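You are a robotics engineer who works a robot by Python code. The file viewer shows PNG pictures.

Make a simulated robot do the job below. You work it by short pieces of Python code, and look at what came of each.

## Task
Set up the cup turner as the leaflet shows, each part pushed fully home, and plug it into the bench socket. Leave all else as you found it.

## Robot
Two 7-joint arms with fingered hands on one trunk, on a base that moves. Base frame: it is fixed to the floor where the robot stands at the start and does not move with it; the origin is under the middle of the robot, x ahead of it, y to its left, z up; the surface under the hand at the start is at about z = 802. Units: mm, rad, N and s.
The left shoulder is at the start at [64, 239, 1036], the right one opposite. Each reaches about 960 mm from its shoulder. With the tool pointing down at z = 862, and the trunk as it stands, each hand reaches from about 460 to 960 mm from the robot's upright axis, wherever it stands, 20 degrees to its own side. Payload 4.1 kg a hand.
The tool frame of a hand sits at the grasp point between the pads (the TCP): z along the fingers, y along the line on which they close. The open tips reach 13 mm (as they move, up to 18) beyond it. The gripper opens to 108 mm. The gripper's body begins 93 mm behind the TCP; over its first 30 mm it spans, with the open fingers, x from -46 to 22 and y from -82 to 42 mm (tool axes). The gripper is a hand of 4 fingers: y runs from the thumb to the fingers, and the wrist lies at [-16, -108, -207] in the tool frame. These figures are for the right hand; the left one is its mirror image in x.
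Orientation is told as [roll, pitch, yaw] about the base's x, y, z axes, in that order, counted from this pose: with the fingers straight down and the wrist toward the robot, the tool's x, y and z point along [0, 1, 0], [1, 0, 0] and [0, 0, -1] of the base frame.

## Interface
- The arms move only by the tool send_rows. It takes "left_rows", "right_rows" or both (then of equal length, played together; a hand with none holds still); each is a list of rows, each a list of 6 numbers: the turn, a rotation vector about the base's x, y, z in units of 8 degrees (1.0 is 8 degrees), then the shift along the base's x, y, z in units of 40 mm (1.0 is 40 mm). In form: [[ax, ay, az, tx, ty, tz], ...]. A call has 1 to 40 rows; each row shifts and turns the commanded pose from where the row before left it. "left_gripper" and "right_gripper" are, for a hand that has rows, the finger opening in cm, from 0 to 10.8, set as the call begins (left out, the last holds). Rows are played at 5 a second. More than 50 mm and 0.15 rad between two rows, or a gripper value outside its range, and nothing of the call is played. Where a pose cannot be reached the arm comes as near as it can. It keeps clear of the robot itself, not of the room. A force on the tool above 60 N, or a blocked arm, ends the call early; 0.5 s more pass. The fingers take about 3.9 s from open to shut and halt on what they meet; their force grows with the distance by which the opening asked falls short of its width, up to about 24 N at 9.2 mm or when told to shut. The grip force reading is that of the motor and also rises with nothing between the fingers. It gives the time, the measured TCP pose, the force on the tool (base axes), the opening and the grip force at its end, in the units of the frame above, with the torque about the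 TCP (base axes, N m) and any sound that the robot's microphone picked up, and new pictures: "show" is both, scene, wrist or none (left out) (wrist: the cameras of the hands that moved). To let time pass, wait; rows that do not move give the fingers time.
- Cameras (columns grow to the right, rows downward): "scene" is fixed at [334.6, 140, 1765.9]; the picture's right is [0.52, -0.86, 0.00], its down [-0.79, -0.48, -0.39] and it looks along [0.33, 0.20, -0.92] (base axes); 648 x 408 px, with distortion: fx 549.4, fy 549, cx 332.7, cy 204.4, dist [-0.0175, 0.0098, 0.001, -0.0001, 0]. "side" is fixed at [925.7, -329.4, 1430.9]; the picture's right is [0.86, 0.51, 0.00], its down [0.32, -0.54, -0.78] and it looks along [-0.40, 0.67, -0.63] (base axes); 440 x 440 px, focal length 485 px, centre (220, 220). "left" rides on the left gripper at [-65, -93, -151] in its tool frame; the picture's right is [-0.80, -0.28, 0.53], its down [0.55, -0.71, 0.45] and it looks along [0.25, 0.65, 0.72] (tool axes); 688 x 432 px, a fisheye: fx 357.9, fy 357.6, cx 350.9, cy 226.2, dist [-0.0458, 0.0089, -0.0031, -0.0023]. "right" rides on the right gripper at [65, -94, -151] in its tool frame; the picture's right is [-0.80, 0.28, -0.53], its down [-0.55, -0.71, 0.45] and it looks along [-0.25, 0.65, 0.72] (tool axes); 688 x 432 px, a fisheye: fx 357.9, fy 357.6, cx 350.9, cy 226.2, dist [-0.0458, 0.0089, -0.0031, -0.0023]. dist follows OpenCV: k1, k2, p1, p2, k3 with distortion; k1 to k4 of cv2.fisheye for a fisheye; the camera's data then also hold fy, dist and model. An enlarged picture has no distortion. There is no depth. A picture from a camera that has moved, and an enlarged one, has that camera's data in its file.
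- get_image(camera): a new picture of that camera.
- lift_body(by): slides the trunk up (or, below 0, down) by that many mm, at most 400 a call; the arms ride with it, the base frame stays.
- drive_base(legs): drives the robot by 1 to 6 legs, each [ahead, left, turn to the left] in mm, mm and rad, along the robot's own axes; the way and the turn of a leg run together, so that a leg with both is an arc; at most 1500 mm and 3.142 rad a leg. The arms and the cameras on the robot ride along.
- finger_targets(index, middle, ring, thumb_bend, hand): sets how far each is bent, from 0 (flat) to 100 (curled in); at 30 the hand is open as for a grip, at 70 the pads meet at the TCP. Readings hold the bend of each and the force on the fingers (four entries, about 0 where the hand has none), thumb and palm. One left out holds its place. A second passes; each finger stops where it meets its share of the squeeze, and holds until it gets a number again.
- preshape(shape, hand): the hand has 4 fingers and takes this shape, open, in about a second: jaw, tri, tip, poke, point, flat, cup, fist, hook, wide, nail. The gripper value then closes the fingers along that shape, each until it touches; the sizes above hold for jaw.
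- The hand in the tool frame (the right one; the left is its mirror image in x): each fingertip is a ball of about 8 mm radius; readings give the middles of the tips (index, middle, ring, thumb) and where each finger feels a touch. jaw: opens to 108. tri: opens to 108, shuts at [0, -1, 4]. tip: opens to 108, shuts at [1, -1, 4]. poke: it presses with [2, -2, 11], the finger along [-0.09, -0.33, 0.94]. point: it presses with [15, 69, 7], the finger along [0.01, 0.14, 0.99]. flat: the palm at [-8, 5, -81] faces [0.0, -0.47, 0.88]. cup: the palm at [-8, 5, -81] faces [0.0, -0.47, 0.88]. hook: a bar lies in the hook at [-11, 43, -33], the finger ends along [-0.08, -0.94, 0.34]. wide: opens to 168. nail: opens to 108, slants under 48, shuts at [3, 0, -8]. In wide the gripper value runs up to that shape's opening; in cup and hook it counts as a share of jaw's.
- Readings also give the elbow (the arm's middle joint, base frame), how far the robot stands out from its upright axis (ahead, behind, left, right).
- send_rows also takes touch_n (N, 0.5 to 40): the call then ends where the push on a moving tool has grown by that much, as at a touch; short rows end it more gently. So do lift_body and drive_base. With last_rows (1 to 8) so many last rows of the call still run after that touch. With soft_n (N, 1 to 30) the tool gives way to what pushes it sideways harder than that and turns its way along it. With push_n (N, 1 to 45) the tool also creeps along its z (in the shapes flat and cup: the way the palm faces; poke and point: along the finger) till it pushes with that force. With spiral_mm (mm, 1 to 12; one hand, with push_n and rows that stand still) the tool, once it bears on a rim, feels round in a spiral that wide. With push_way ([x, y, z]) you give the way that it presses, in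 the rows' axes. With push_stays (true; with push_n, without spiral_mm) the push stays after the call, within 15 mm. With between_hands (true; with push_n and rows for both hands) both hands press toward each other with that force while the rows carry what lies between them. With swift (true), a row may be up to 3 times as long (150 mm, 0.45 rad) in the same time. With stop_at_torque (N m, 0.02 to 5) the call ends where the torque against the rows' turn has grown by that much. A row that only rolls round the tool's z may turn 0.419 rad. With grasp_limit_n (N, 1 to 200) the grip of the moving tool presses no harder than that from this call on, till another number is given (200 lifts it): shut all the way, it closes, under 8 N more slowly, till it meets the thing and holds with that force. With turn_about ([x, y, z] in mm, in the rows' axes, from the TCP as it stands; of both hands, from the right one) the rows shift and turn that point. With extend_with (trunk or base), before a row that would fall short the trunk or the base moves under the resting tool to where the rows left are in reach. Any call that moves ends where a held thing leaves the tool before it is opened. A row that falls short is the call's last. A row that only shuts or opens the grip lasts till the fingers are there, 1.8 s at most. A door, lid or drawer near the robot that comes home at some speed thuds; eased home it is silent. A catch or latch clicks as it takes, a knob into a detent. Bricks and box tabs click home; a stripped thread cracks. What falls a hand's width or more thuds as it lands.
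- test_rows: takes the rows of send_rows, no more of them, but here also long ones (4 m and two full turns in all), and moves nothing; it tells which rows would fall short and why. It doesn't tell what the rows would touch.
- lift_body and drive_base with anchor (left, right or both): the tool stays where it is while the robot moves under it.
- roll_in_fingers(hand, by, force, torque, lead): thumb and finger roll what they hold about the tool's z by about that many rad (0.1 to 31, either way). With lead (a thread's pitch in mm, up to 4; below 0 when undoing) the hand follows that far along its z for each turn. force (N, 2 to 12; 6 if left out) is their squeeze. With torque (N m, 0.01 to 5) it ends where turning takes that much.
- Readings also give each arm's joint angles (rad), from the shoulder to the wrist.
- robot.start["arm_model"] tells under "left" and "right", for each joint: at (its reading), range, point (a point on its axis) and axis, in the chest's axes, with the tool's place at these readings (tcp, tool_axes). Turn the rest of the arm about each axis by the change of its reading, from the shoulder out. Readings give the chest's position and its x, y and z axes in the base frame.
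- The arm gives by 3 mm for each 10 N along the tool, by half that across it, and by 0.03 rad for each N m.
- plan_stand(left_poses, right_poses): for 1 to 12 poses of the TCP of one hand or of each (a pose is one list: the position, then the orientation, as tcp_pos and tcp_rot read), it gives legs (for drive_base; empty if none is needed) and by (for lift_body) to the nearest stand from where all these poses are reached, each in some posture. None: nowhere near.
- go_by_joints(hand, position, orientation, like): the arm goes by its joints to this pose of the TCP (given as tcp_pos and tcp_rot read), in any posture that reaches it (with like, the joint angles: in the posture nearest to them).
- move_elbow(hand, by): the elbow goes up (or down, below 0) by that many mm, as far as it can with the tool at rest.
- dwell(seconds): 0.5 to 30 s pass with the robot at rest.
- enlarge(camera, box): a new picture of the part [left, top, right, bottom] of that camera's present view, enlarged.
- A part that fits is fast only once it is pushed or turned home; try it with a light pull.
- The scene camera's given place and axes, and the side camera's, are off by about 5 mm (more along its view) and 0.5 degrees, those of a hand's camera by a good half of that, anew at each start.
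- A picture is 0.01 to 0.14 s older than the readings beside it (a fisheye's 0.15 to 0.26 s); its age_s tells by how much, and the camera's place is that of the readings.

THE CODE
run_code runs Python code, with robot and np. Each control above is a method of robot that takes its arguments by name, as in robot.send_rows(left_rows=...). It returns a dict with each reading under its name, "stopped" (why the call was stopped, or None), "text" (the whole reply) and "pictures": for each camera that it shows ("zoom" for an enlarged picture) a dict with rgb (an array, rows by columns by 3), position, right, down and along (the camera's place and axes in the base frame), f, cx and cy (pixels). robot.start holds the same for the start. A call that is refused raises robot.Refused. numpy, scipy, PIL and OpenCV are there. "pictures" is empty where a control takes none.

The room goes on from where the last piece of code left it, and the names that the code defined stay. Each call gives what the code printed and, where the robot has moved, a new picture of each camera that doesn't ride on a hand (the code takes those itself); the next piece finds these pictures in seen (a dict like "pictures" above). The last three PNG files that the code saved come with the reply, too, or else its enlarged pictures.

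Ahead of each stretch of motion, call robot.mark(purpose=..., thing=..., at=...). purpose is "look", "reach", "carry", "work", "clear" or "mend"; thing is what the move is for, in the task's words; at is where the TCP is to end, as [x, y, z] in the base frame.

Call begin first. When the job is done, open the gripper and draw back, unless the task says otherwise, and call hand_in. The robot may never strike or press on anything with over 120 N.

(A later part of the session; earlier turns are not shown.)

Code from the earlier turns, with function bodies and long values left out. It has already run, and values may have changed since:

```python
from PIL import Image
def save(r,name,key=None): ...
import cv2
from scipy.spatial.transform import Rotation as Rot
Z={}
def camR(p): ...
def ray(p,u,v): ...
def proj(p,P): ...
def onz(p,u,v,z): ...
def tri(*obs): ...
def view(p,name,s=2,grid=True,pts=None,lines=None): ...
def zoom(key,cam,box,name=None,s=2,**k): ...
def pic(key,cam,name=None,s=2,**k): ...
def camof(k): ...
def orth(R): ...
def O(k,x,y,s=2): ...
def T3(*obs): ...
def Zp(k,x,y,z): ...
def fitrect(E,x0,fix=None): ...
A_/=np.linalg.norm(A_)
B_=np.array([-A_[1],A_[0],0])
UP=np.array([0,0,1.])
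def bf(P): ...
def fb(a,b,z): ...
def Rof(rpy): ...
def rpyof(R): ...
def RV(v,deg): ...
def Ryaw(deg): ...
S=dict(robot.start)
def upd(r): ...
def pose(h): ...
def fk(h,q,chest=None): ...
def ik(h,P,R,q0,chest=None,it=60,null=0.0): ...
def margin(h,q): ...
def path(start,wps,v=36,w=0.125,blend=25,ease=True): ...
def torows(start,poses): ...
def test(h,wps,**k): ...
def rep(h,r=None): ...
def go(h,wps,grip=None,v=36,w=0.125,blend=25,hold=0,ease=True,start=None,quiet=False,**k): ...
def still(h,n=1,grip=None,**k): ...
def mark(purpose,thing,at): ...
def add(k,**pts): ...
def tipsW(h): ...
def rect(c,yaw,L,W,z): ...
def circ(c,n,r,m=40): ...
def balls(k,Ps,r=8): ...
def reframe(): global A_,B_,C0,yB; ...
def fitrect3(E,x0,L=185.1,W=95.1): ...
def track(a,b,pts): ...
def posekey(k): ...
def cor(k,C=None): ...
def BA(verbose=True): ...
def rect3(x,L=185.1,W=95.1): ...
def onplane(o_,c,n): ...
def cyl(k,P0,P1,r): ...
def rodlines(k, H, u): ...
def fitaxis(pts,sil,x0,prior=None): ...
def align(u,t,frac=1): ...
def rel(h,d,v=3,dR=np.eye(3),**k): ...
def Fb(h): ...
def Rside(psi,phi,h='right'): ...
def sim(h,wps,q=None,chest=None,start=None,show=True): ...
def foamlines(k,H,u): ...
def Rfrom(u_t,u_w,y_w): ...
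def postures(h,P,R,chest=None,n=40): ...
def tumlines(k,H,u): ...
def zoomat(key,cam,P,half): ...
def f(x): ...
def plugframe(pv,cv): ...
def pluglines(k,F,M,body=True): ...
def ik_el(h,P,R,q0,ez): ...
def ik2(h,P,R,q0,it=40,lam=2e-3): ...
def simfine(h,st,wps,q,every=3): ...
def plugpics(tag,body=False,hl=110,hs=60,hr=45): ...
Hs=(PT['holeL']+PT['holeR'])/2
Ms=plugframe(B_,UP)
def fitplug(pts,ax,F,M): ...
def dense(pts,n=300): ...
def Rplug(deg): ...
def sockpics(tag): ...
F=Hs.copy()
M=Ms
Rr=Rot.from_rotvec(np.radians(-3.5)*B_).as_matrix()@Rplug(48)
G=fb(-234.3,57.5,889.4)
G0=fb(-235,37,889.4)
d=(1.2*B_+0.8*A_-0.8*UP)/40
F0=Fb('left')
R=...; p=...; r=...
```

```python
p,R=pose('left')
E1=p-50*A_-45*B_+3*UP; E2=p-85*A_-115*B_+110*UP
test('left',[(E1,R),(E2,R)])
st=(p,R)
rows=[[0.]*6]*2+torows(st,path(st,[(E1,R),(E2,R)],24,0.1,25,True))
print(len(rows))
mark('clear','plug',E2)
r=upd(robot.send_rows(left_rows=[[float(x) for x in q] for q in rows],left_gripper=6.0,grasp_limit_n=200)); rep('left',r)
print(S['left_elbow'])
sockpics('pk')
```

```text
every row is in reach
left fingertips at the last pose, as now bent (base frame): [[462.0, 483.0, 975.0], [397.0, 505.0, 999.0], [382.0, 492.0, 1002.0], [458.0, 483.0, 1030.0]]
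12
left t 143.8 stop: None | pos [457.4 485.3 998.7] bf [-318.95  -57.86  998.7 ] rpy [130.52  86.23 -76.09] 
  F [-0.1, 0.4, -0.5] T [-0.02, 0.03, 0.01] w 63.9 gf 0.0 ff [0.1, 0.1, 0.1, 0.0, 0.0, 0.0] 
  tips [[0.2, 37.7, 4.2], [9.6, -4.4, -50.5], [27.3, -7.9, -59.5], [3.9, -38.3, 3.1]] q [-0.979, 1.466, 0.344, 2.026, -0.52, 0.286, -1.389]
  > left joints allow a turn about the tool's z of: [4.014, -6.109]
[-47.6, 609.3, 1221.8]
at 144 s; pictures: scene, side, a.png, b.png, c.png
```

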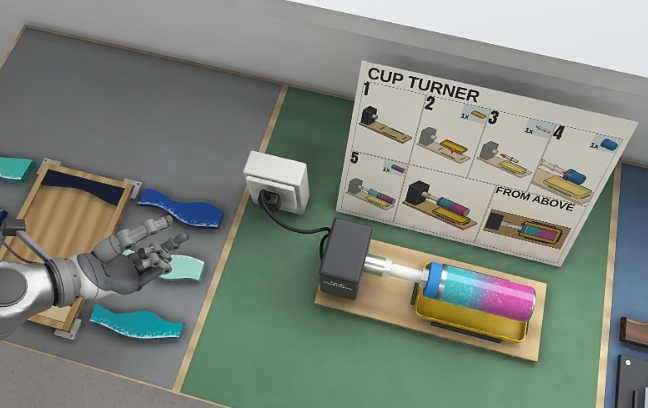

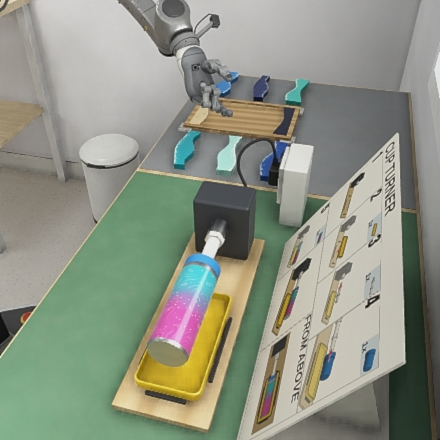

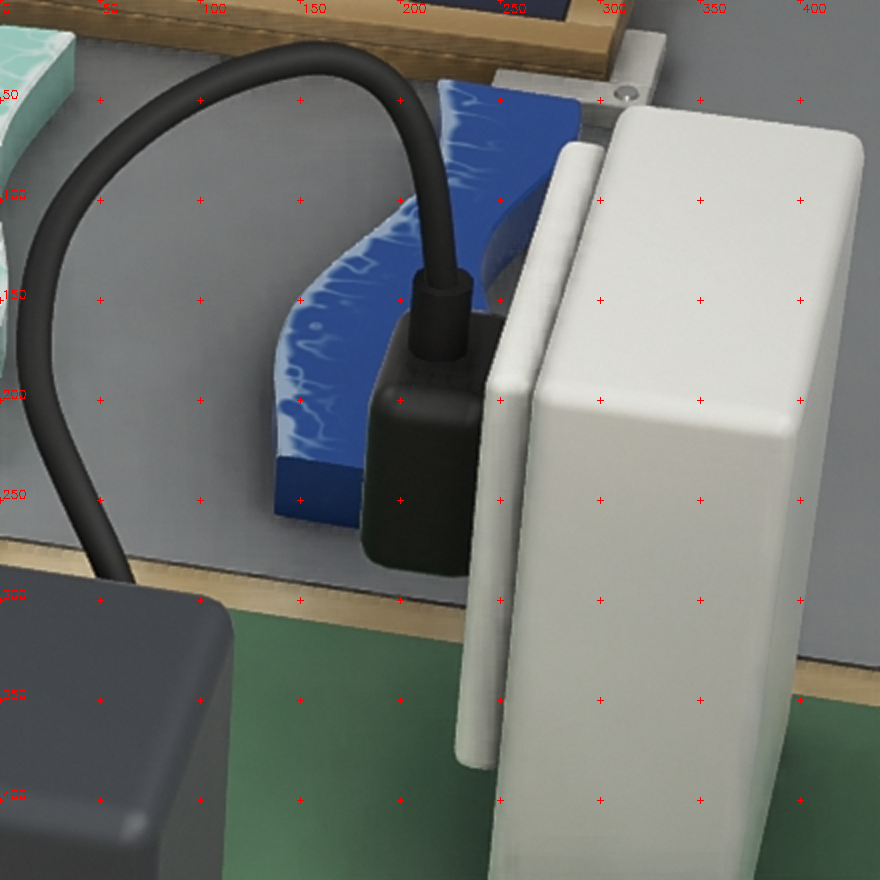

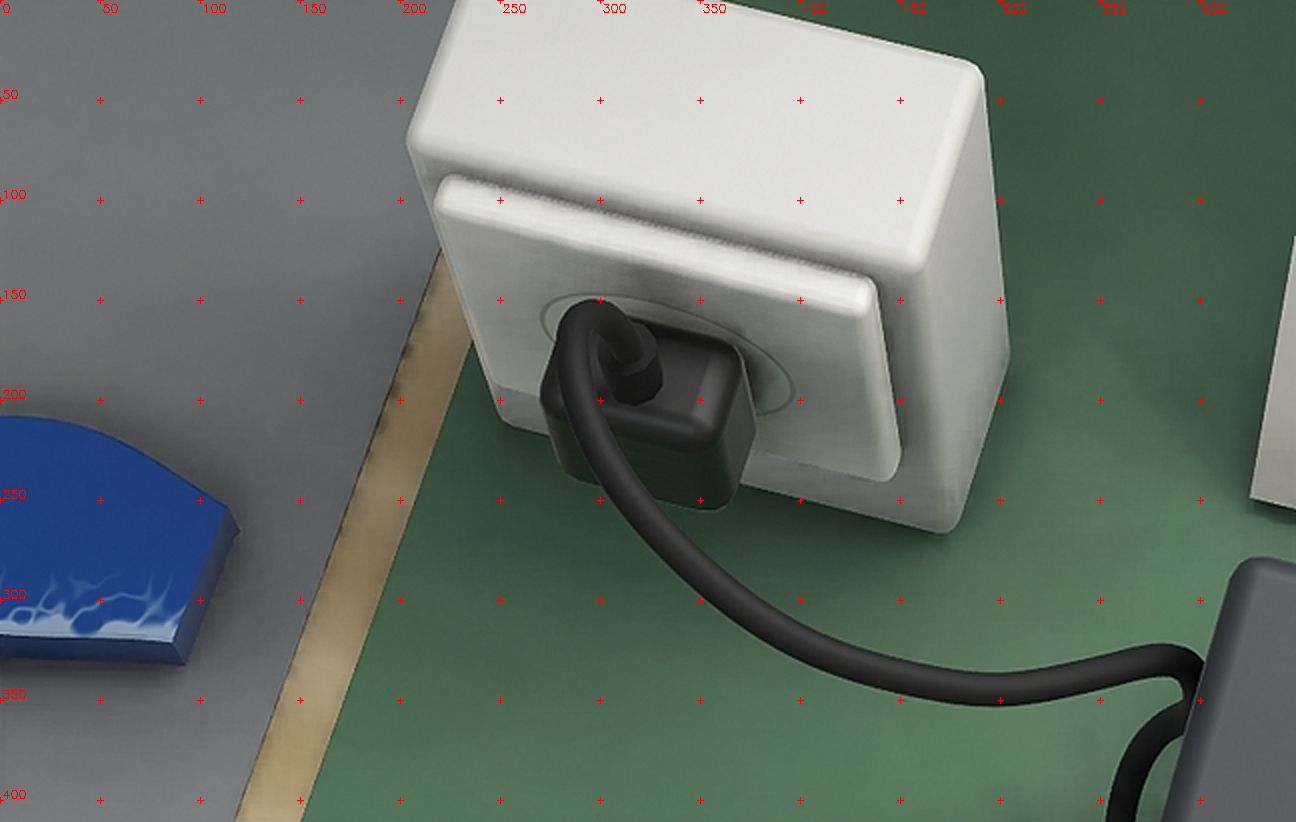

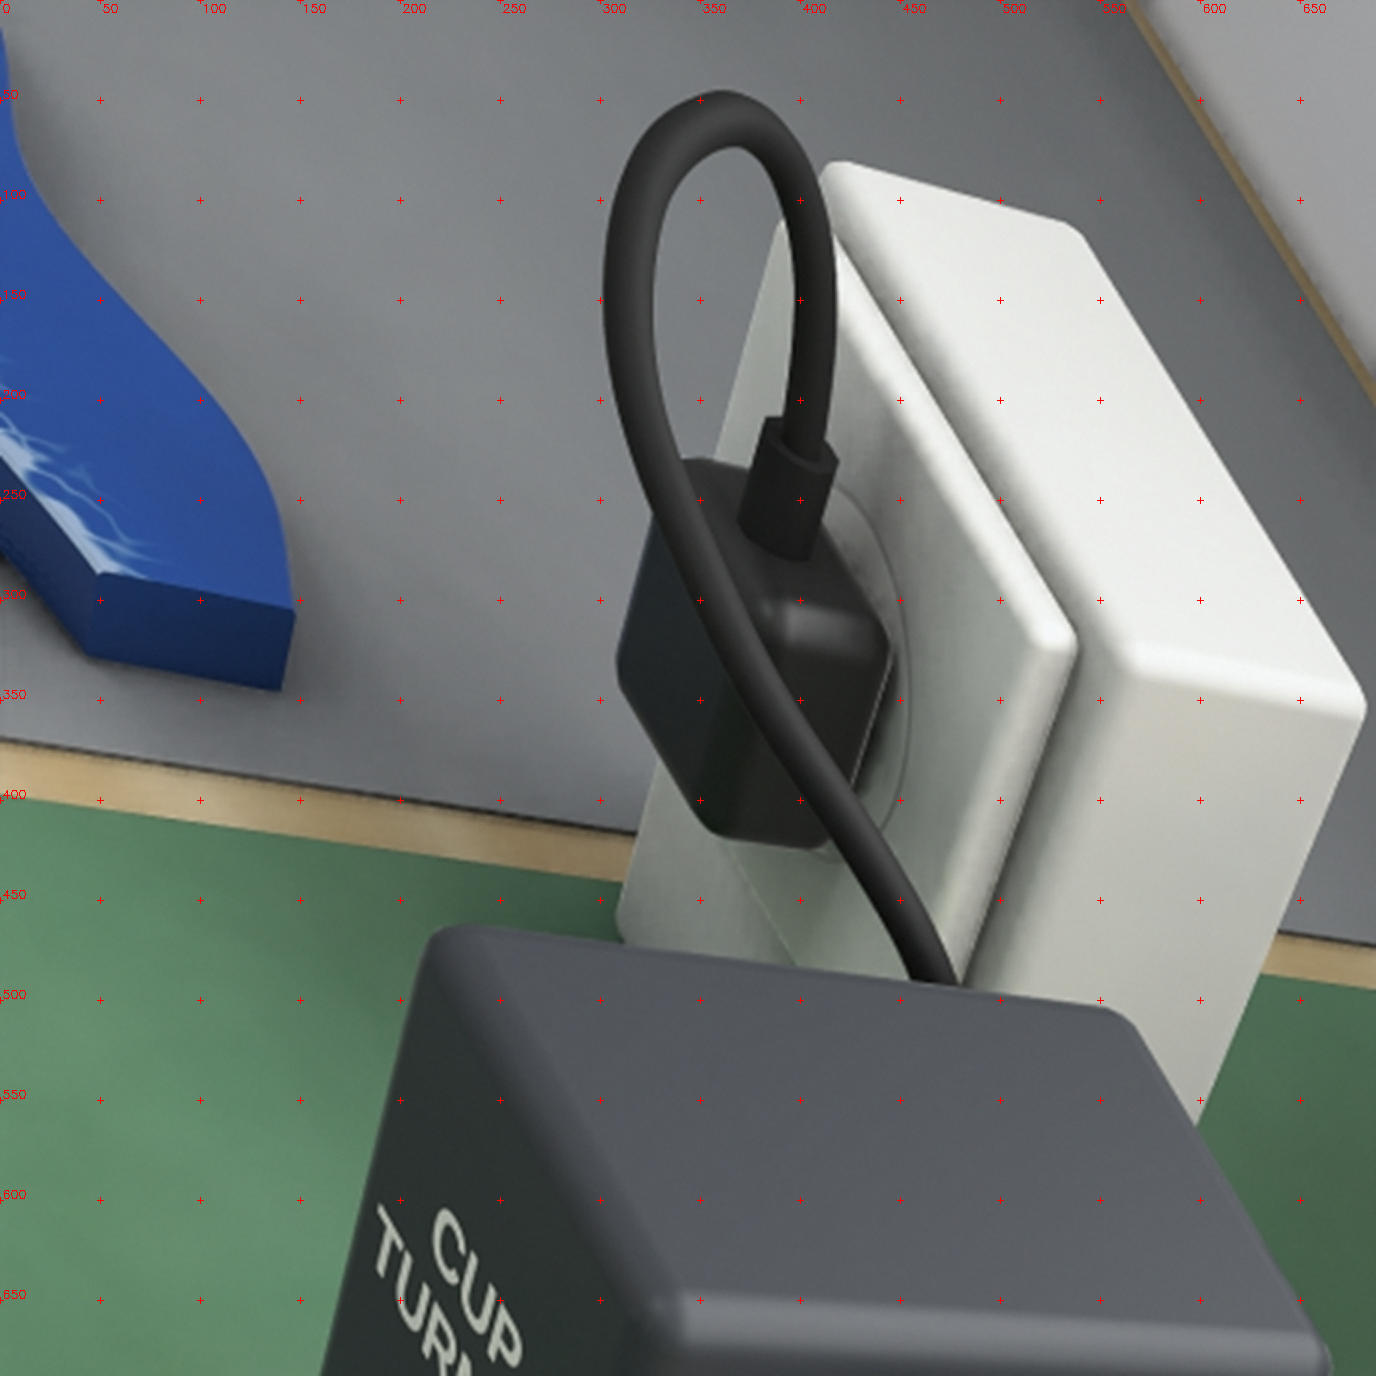

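```python
zoom('sc_f1','scene',[300,200,560,364]); zoom('sc_f2','scene',[330,110,600,280])
a=np.vstack([Z['sc_f1']['rgb'],Z['sc_f2']['rgb'][:,:Z['sc_f1']['rgb'].shape[1]]]) if Z['sc_f1']['rgb'].shape[1]==Z['sc_f2']['rgb'].shape[1] else Z['sc_f1']['rgb']
Image.fromarray(cv2.resize(a,None,fx=1.8,fy=1.8,interpolation=cv2.INTER_CUBIC)).save('a.png')
s0=robot.start['pictures']['scene']['rgb']; s1=robot.get_image(camera='scene')['pictures']['scene']['rgb']
Image.fromarray(cv2.resize(np.vstack([s0,s1]),None,fx=1.8,fy=1.8,interpolation=cv2.INTER_CUBIC)).save('b.png')
d0=robot.start['pictures']['side']['rgb']; d1=robot.get_image(camera='side')['pictures']['side']['rgb']
Image.fromarray(cv2.resize(np.hstack([d0,d1]),None,fx=1.7,fy=1.7,interpolation=cv2.INTER_CUBIC)).save('c.png')
```

```text
at 144 s; pictures: a.png, b.png, c.png
```

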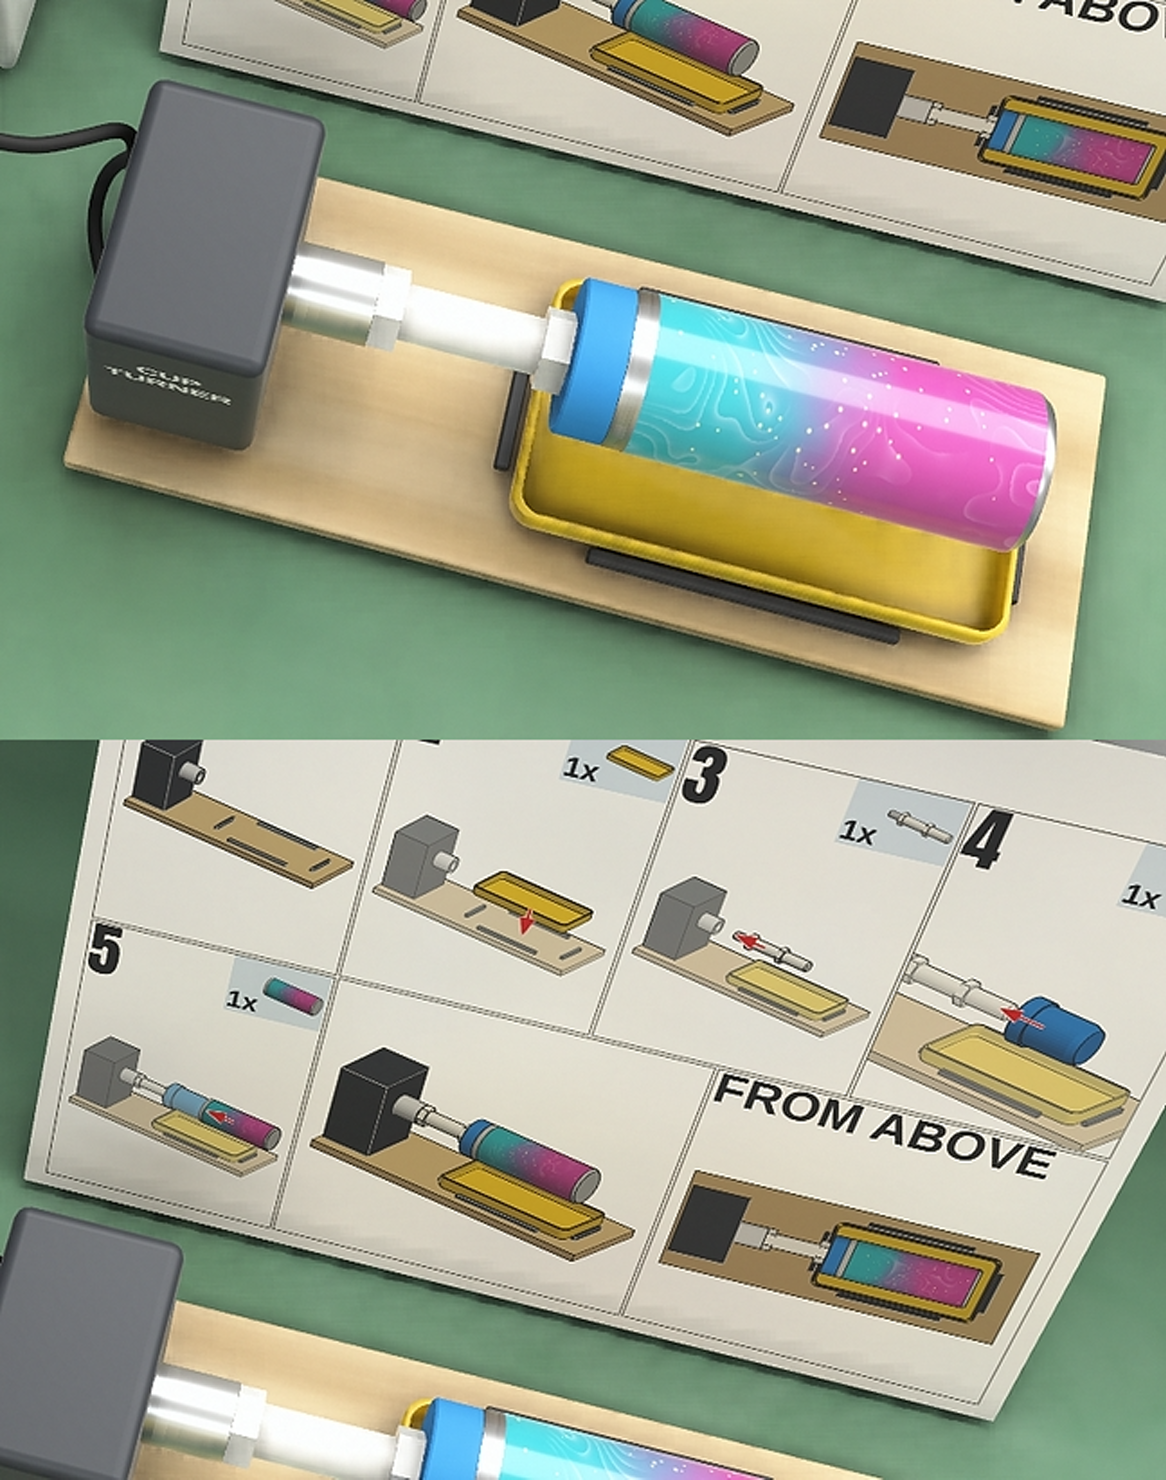

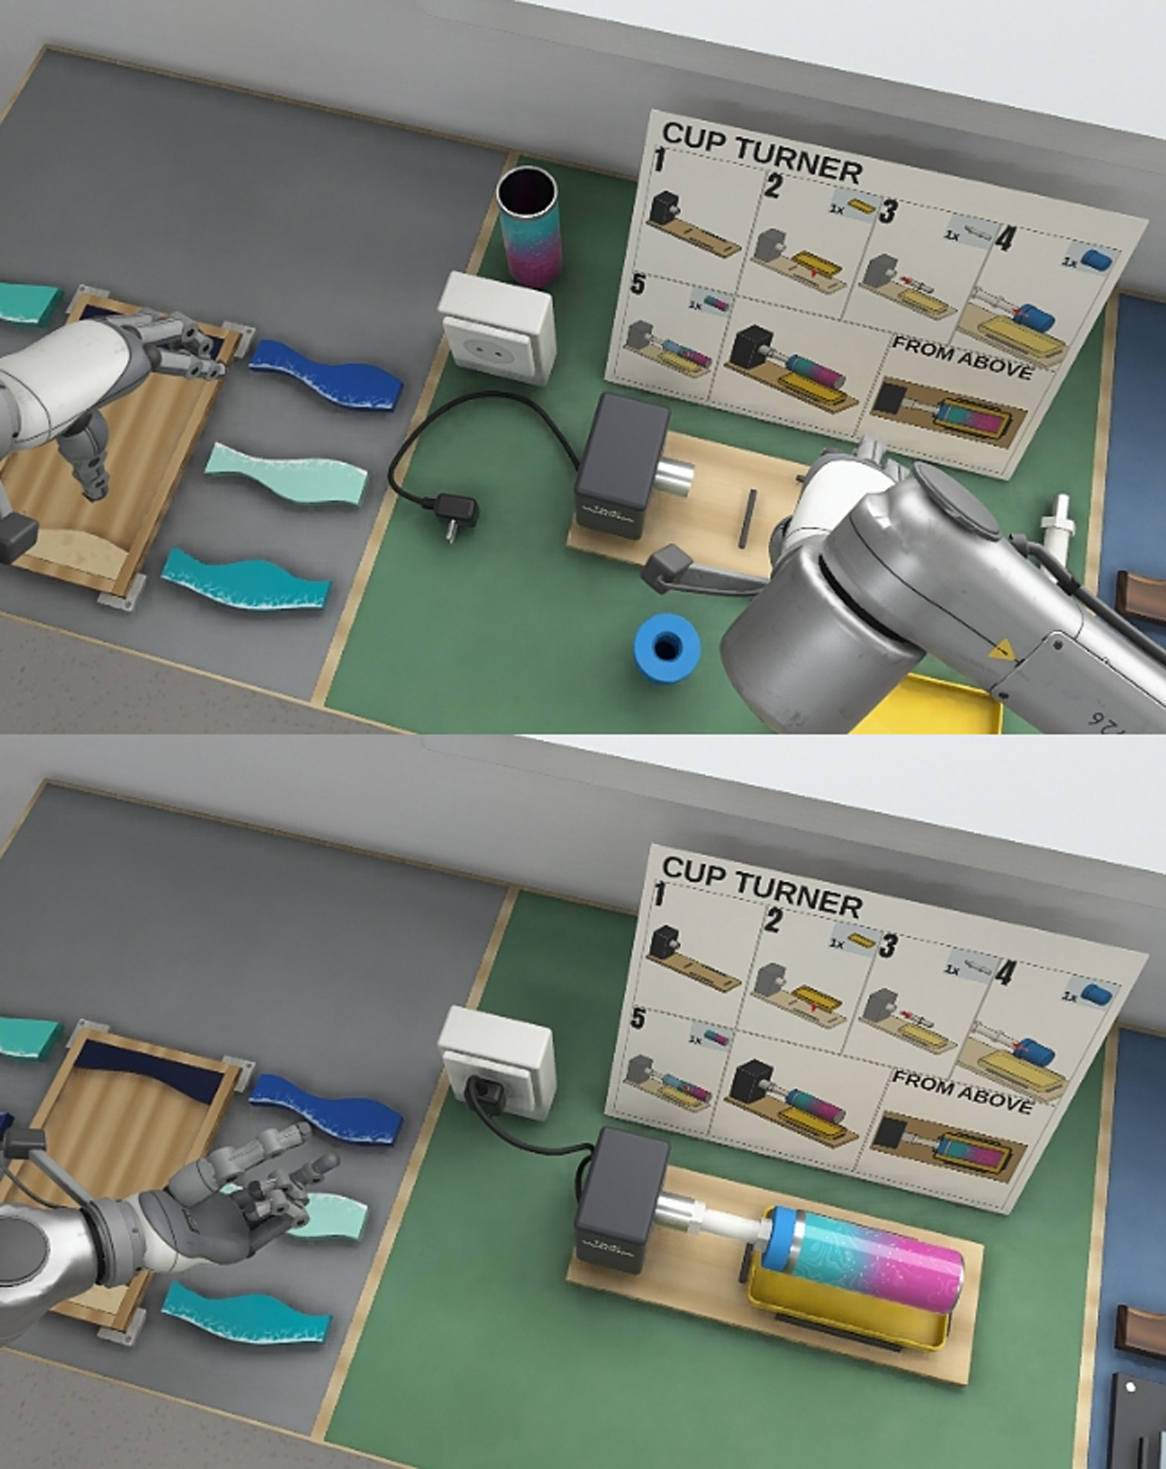

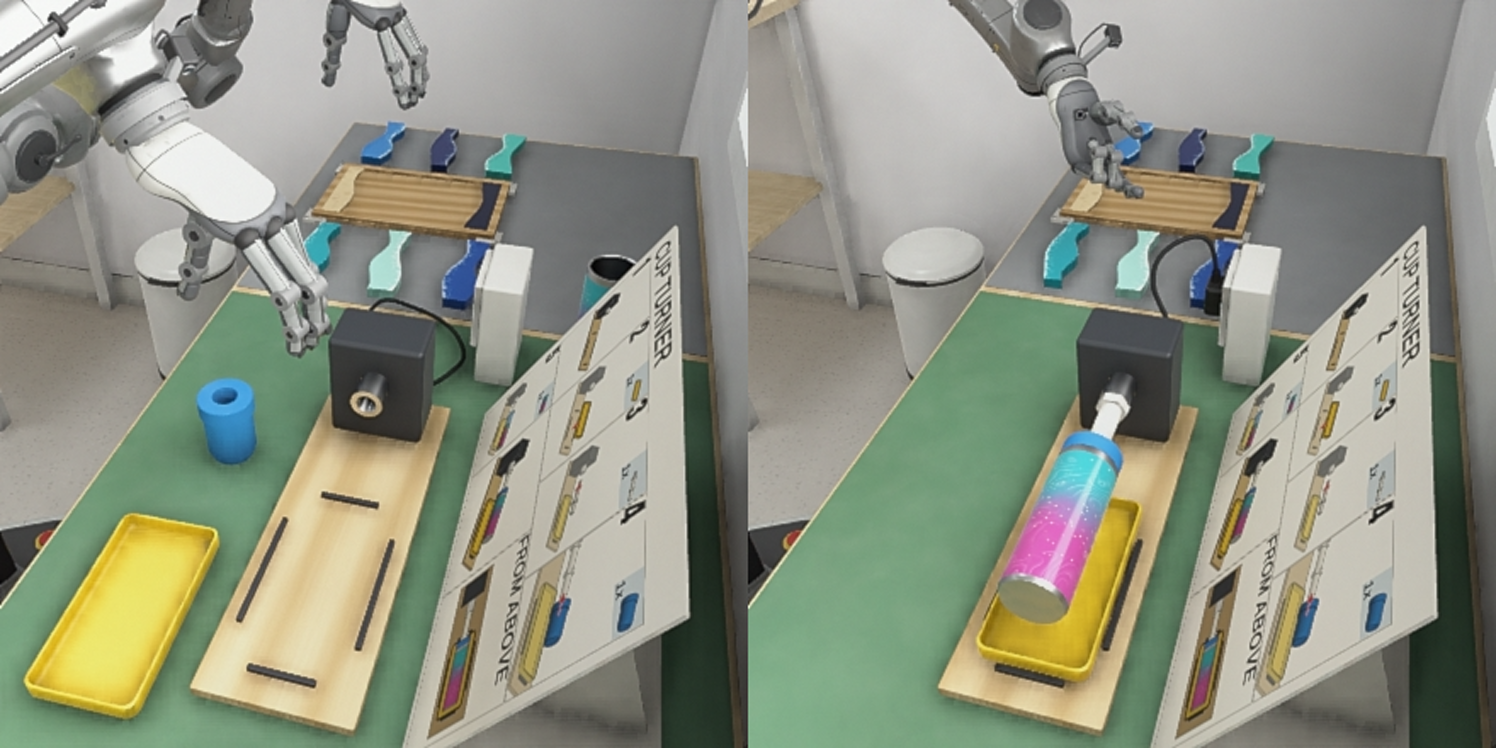

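```python
r=robot.dwell(seconds=2); print([l for l in r['text'].split('\n') if 'heard' in l])
zoom('sc_f3','scene',[300,200,560,364])
Image.fromarray(cv2.resize(np.vstack([Z['sc_f1']['rgb'],Z['sc_f3']['rgb']]),None,fx=1.6,fy=1.6,interpolation=cv2.INTER_CUBIC)).save('a.png')
s1=robot.get_image(camera='scene')['pictures']['scene']['rgb']
c=lambda s:cv2.resize(s[290:350,80:200],None,fx=8,fy=8,interpolation=cv2.INTER_CUBIC)
Image.fromarray(np.vstack([c(s0),c(s1)])).save('b.png')
for n,(y0,y1,x0,x1) in dict(teal=(298,346,84,192),blue=(182,236,134,230),motor=(212,304,322,376)).items():
    g=lambda s:cv2.GaussianBlur(s[y0:y1,x0:x1,0].astype(np.float32),(0,0),1)
    cc,W=cv2.findTransformECC(g(s0),g(s1),np.eye(2,3,dtype=np.float32),cv2.MOTION_EUCLIDEAN); print(n,round(cc,3),W[:,2],np.degrees(W[1,0]))
```

```text
[]
teal 0.991 [-0.09 -0.05] -0.090910725
blue 0.964 [ 0.26 -0.21] 0.2862087
motor 0.968 [-0.18  0.21] -0.31505916
at 146 s; pictures: scene, side, a.png, b.png
```

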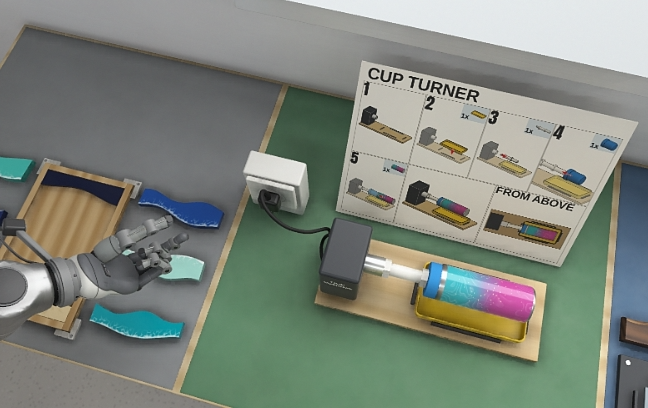

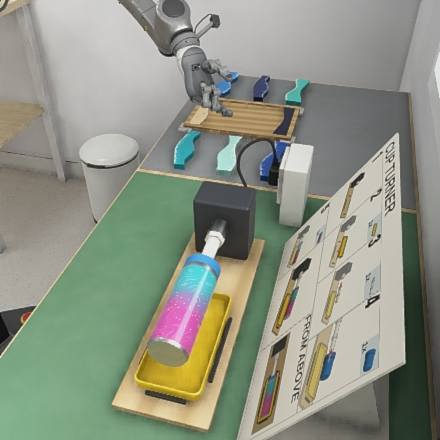

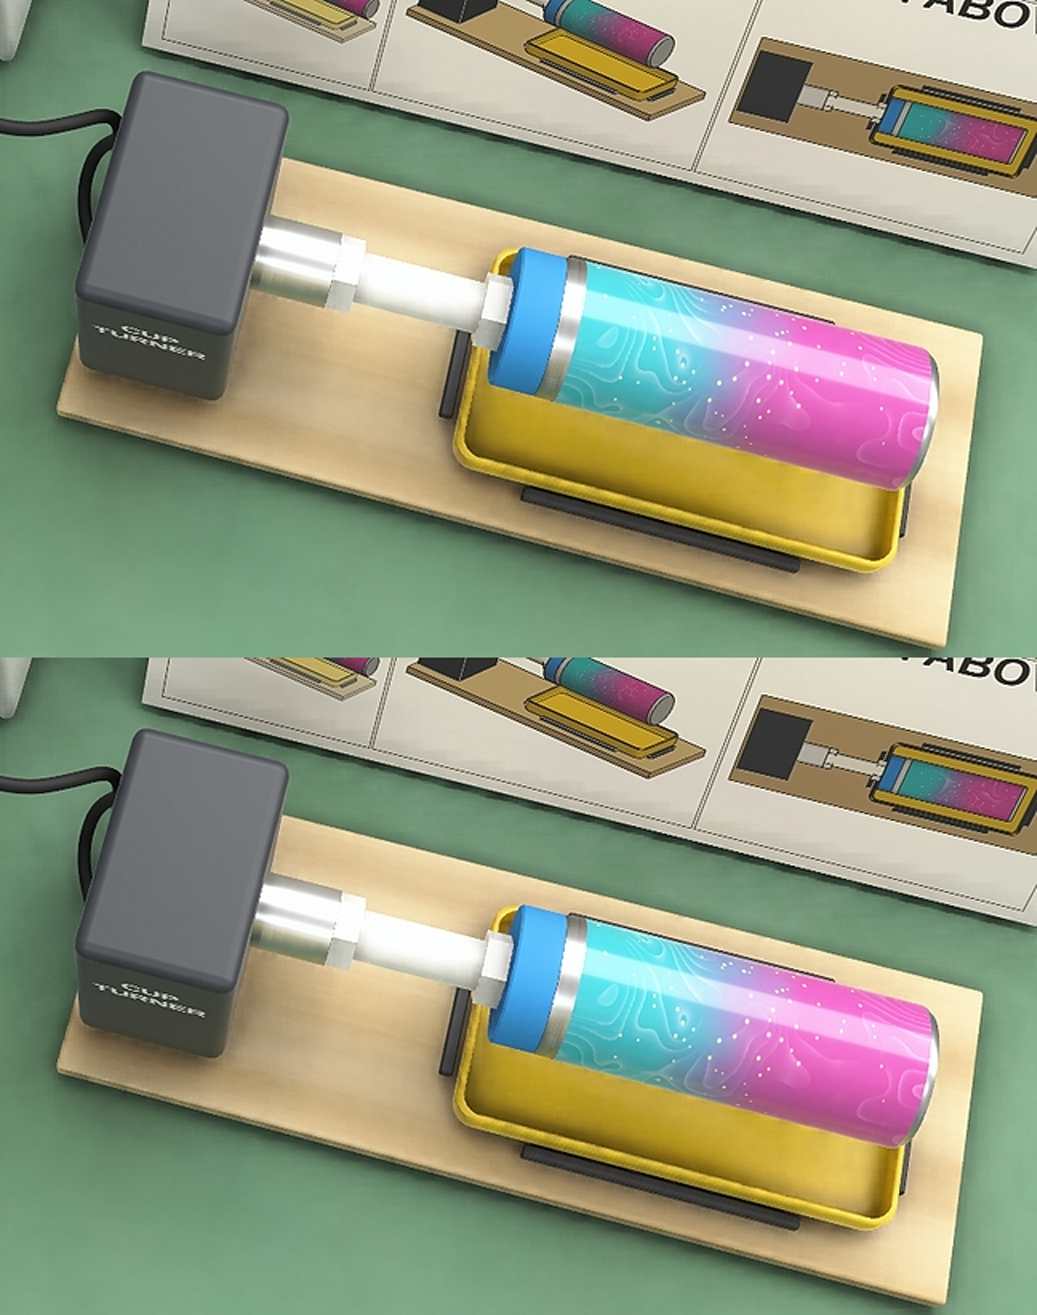

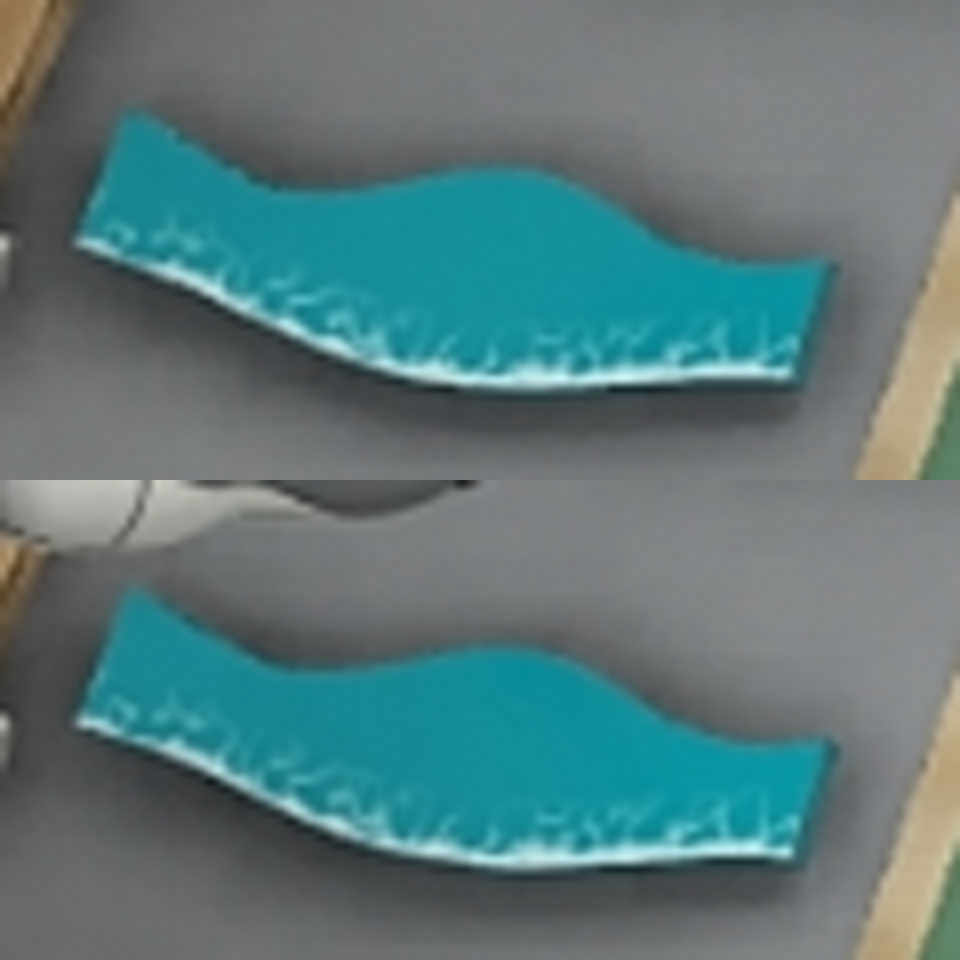

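Request:
hand_in()

```text
Handed in.
```

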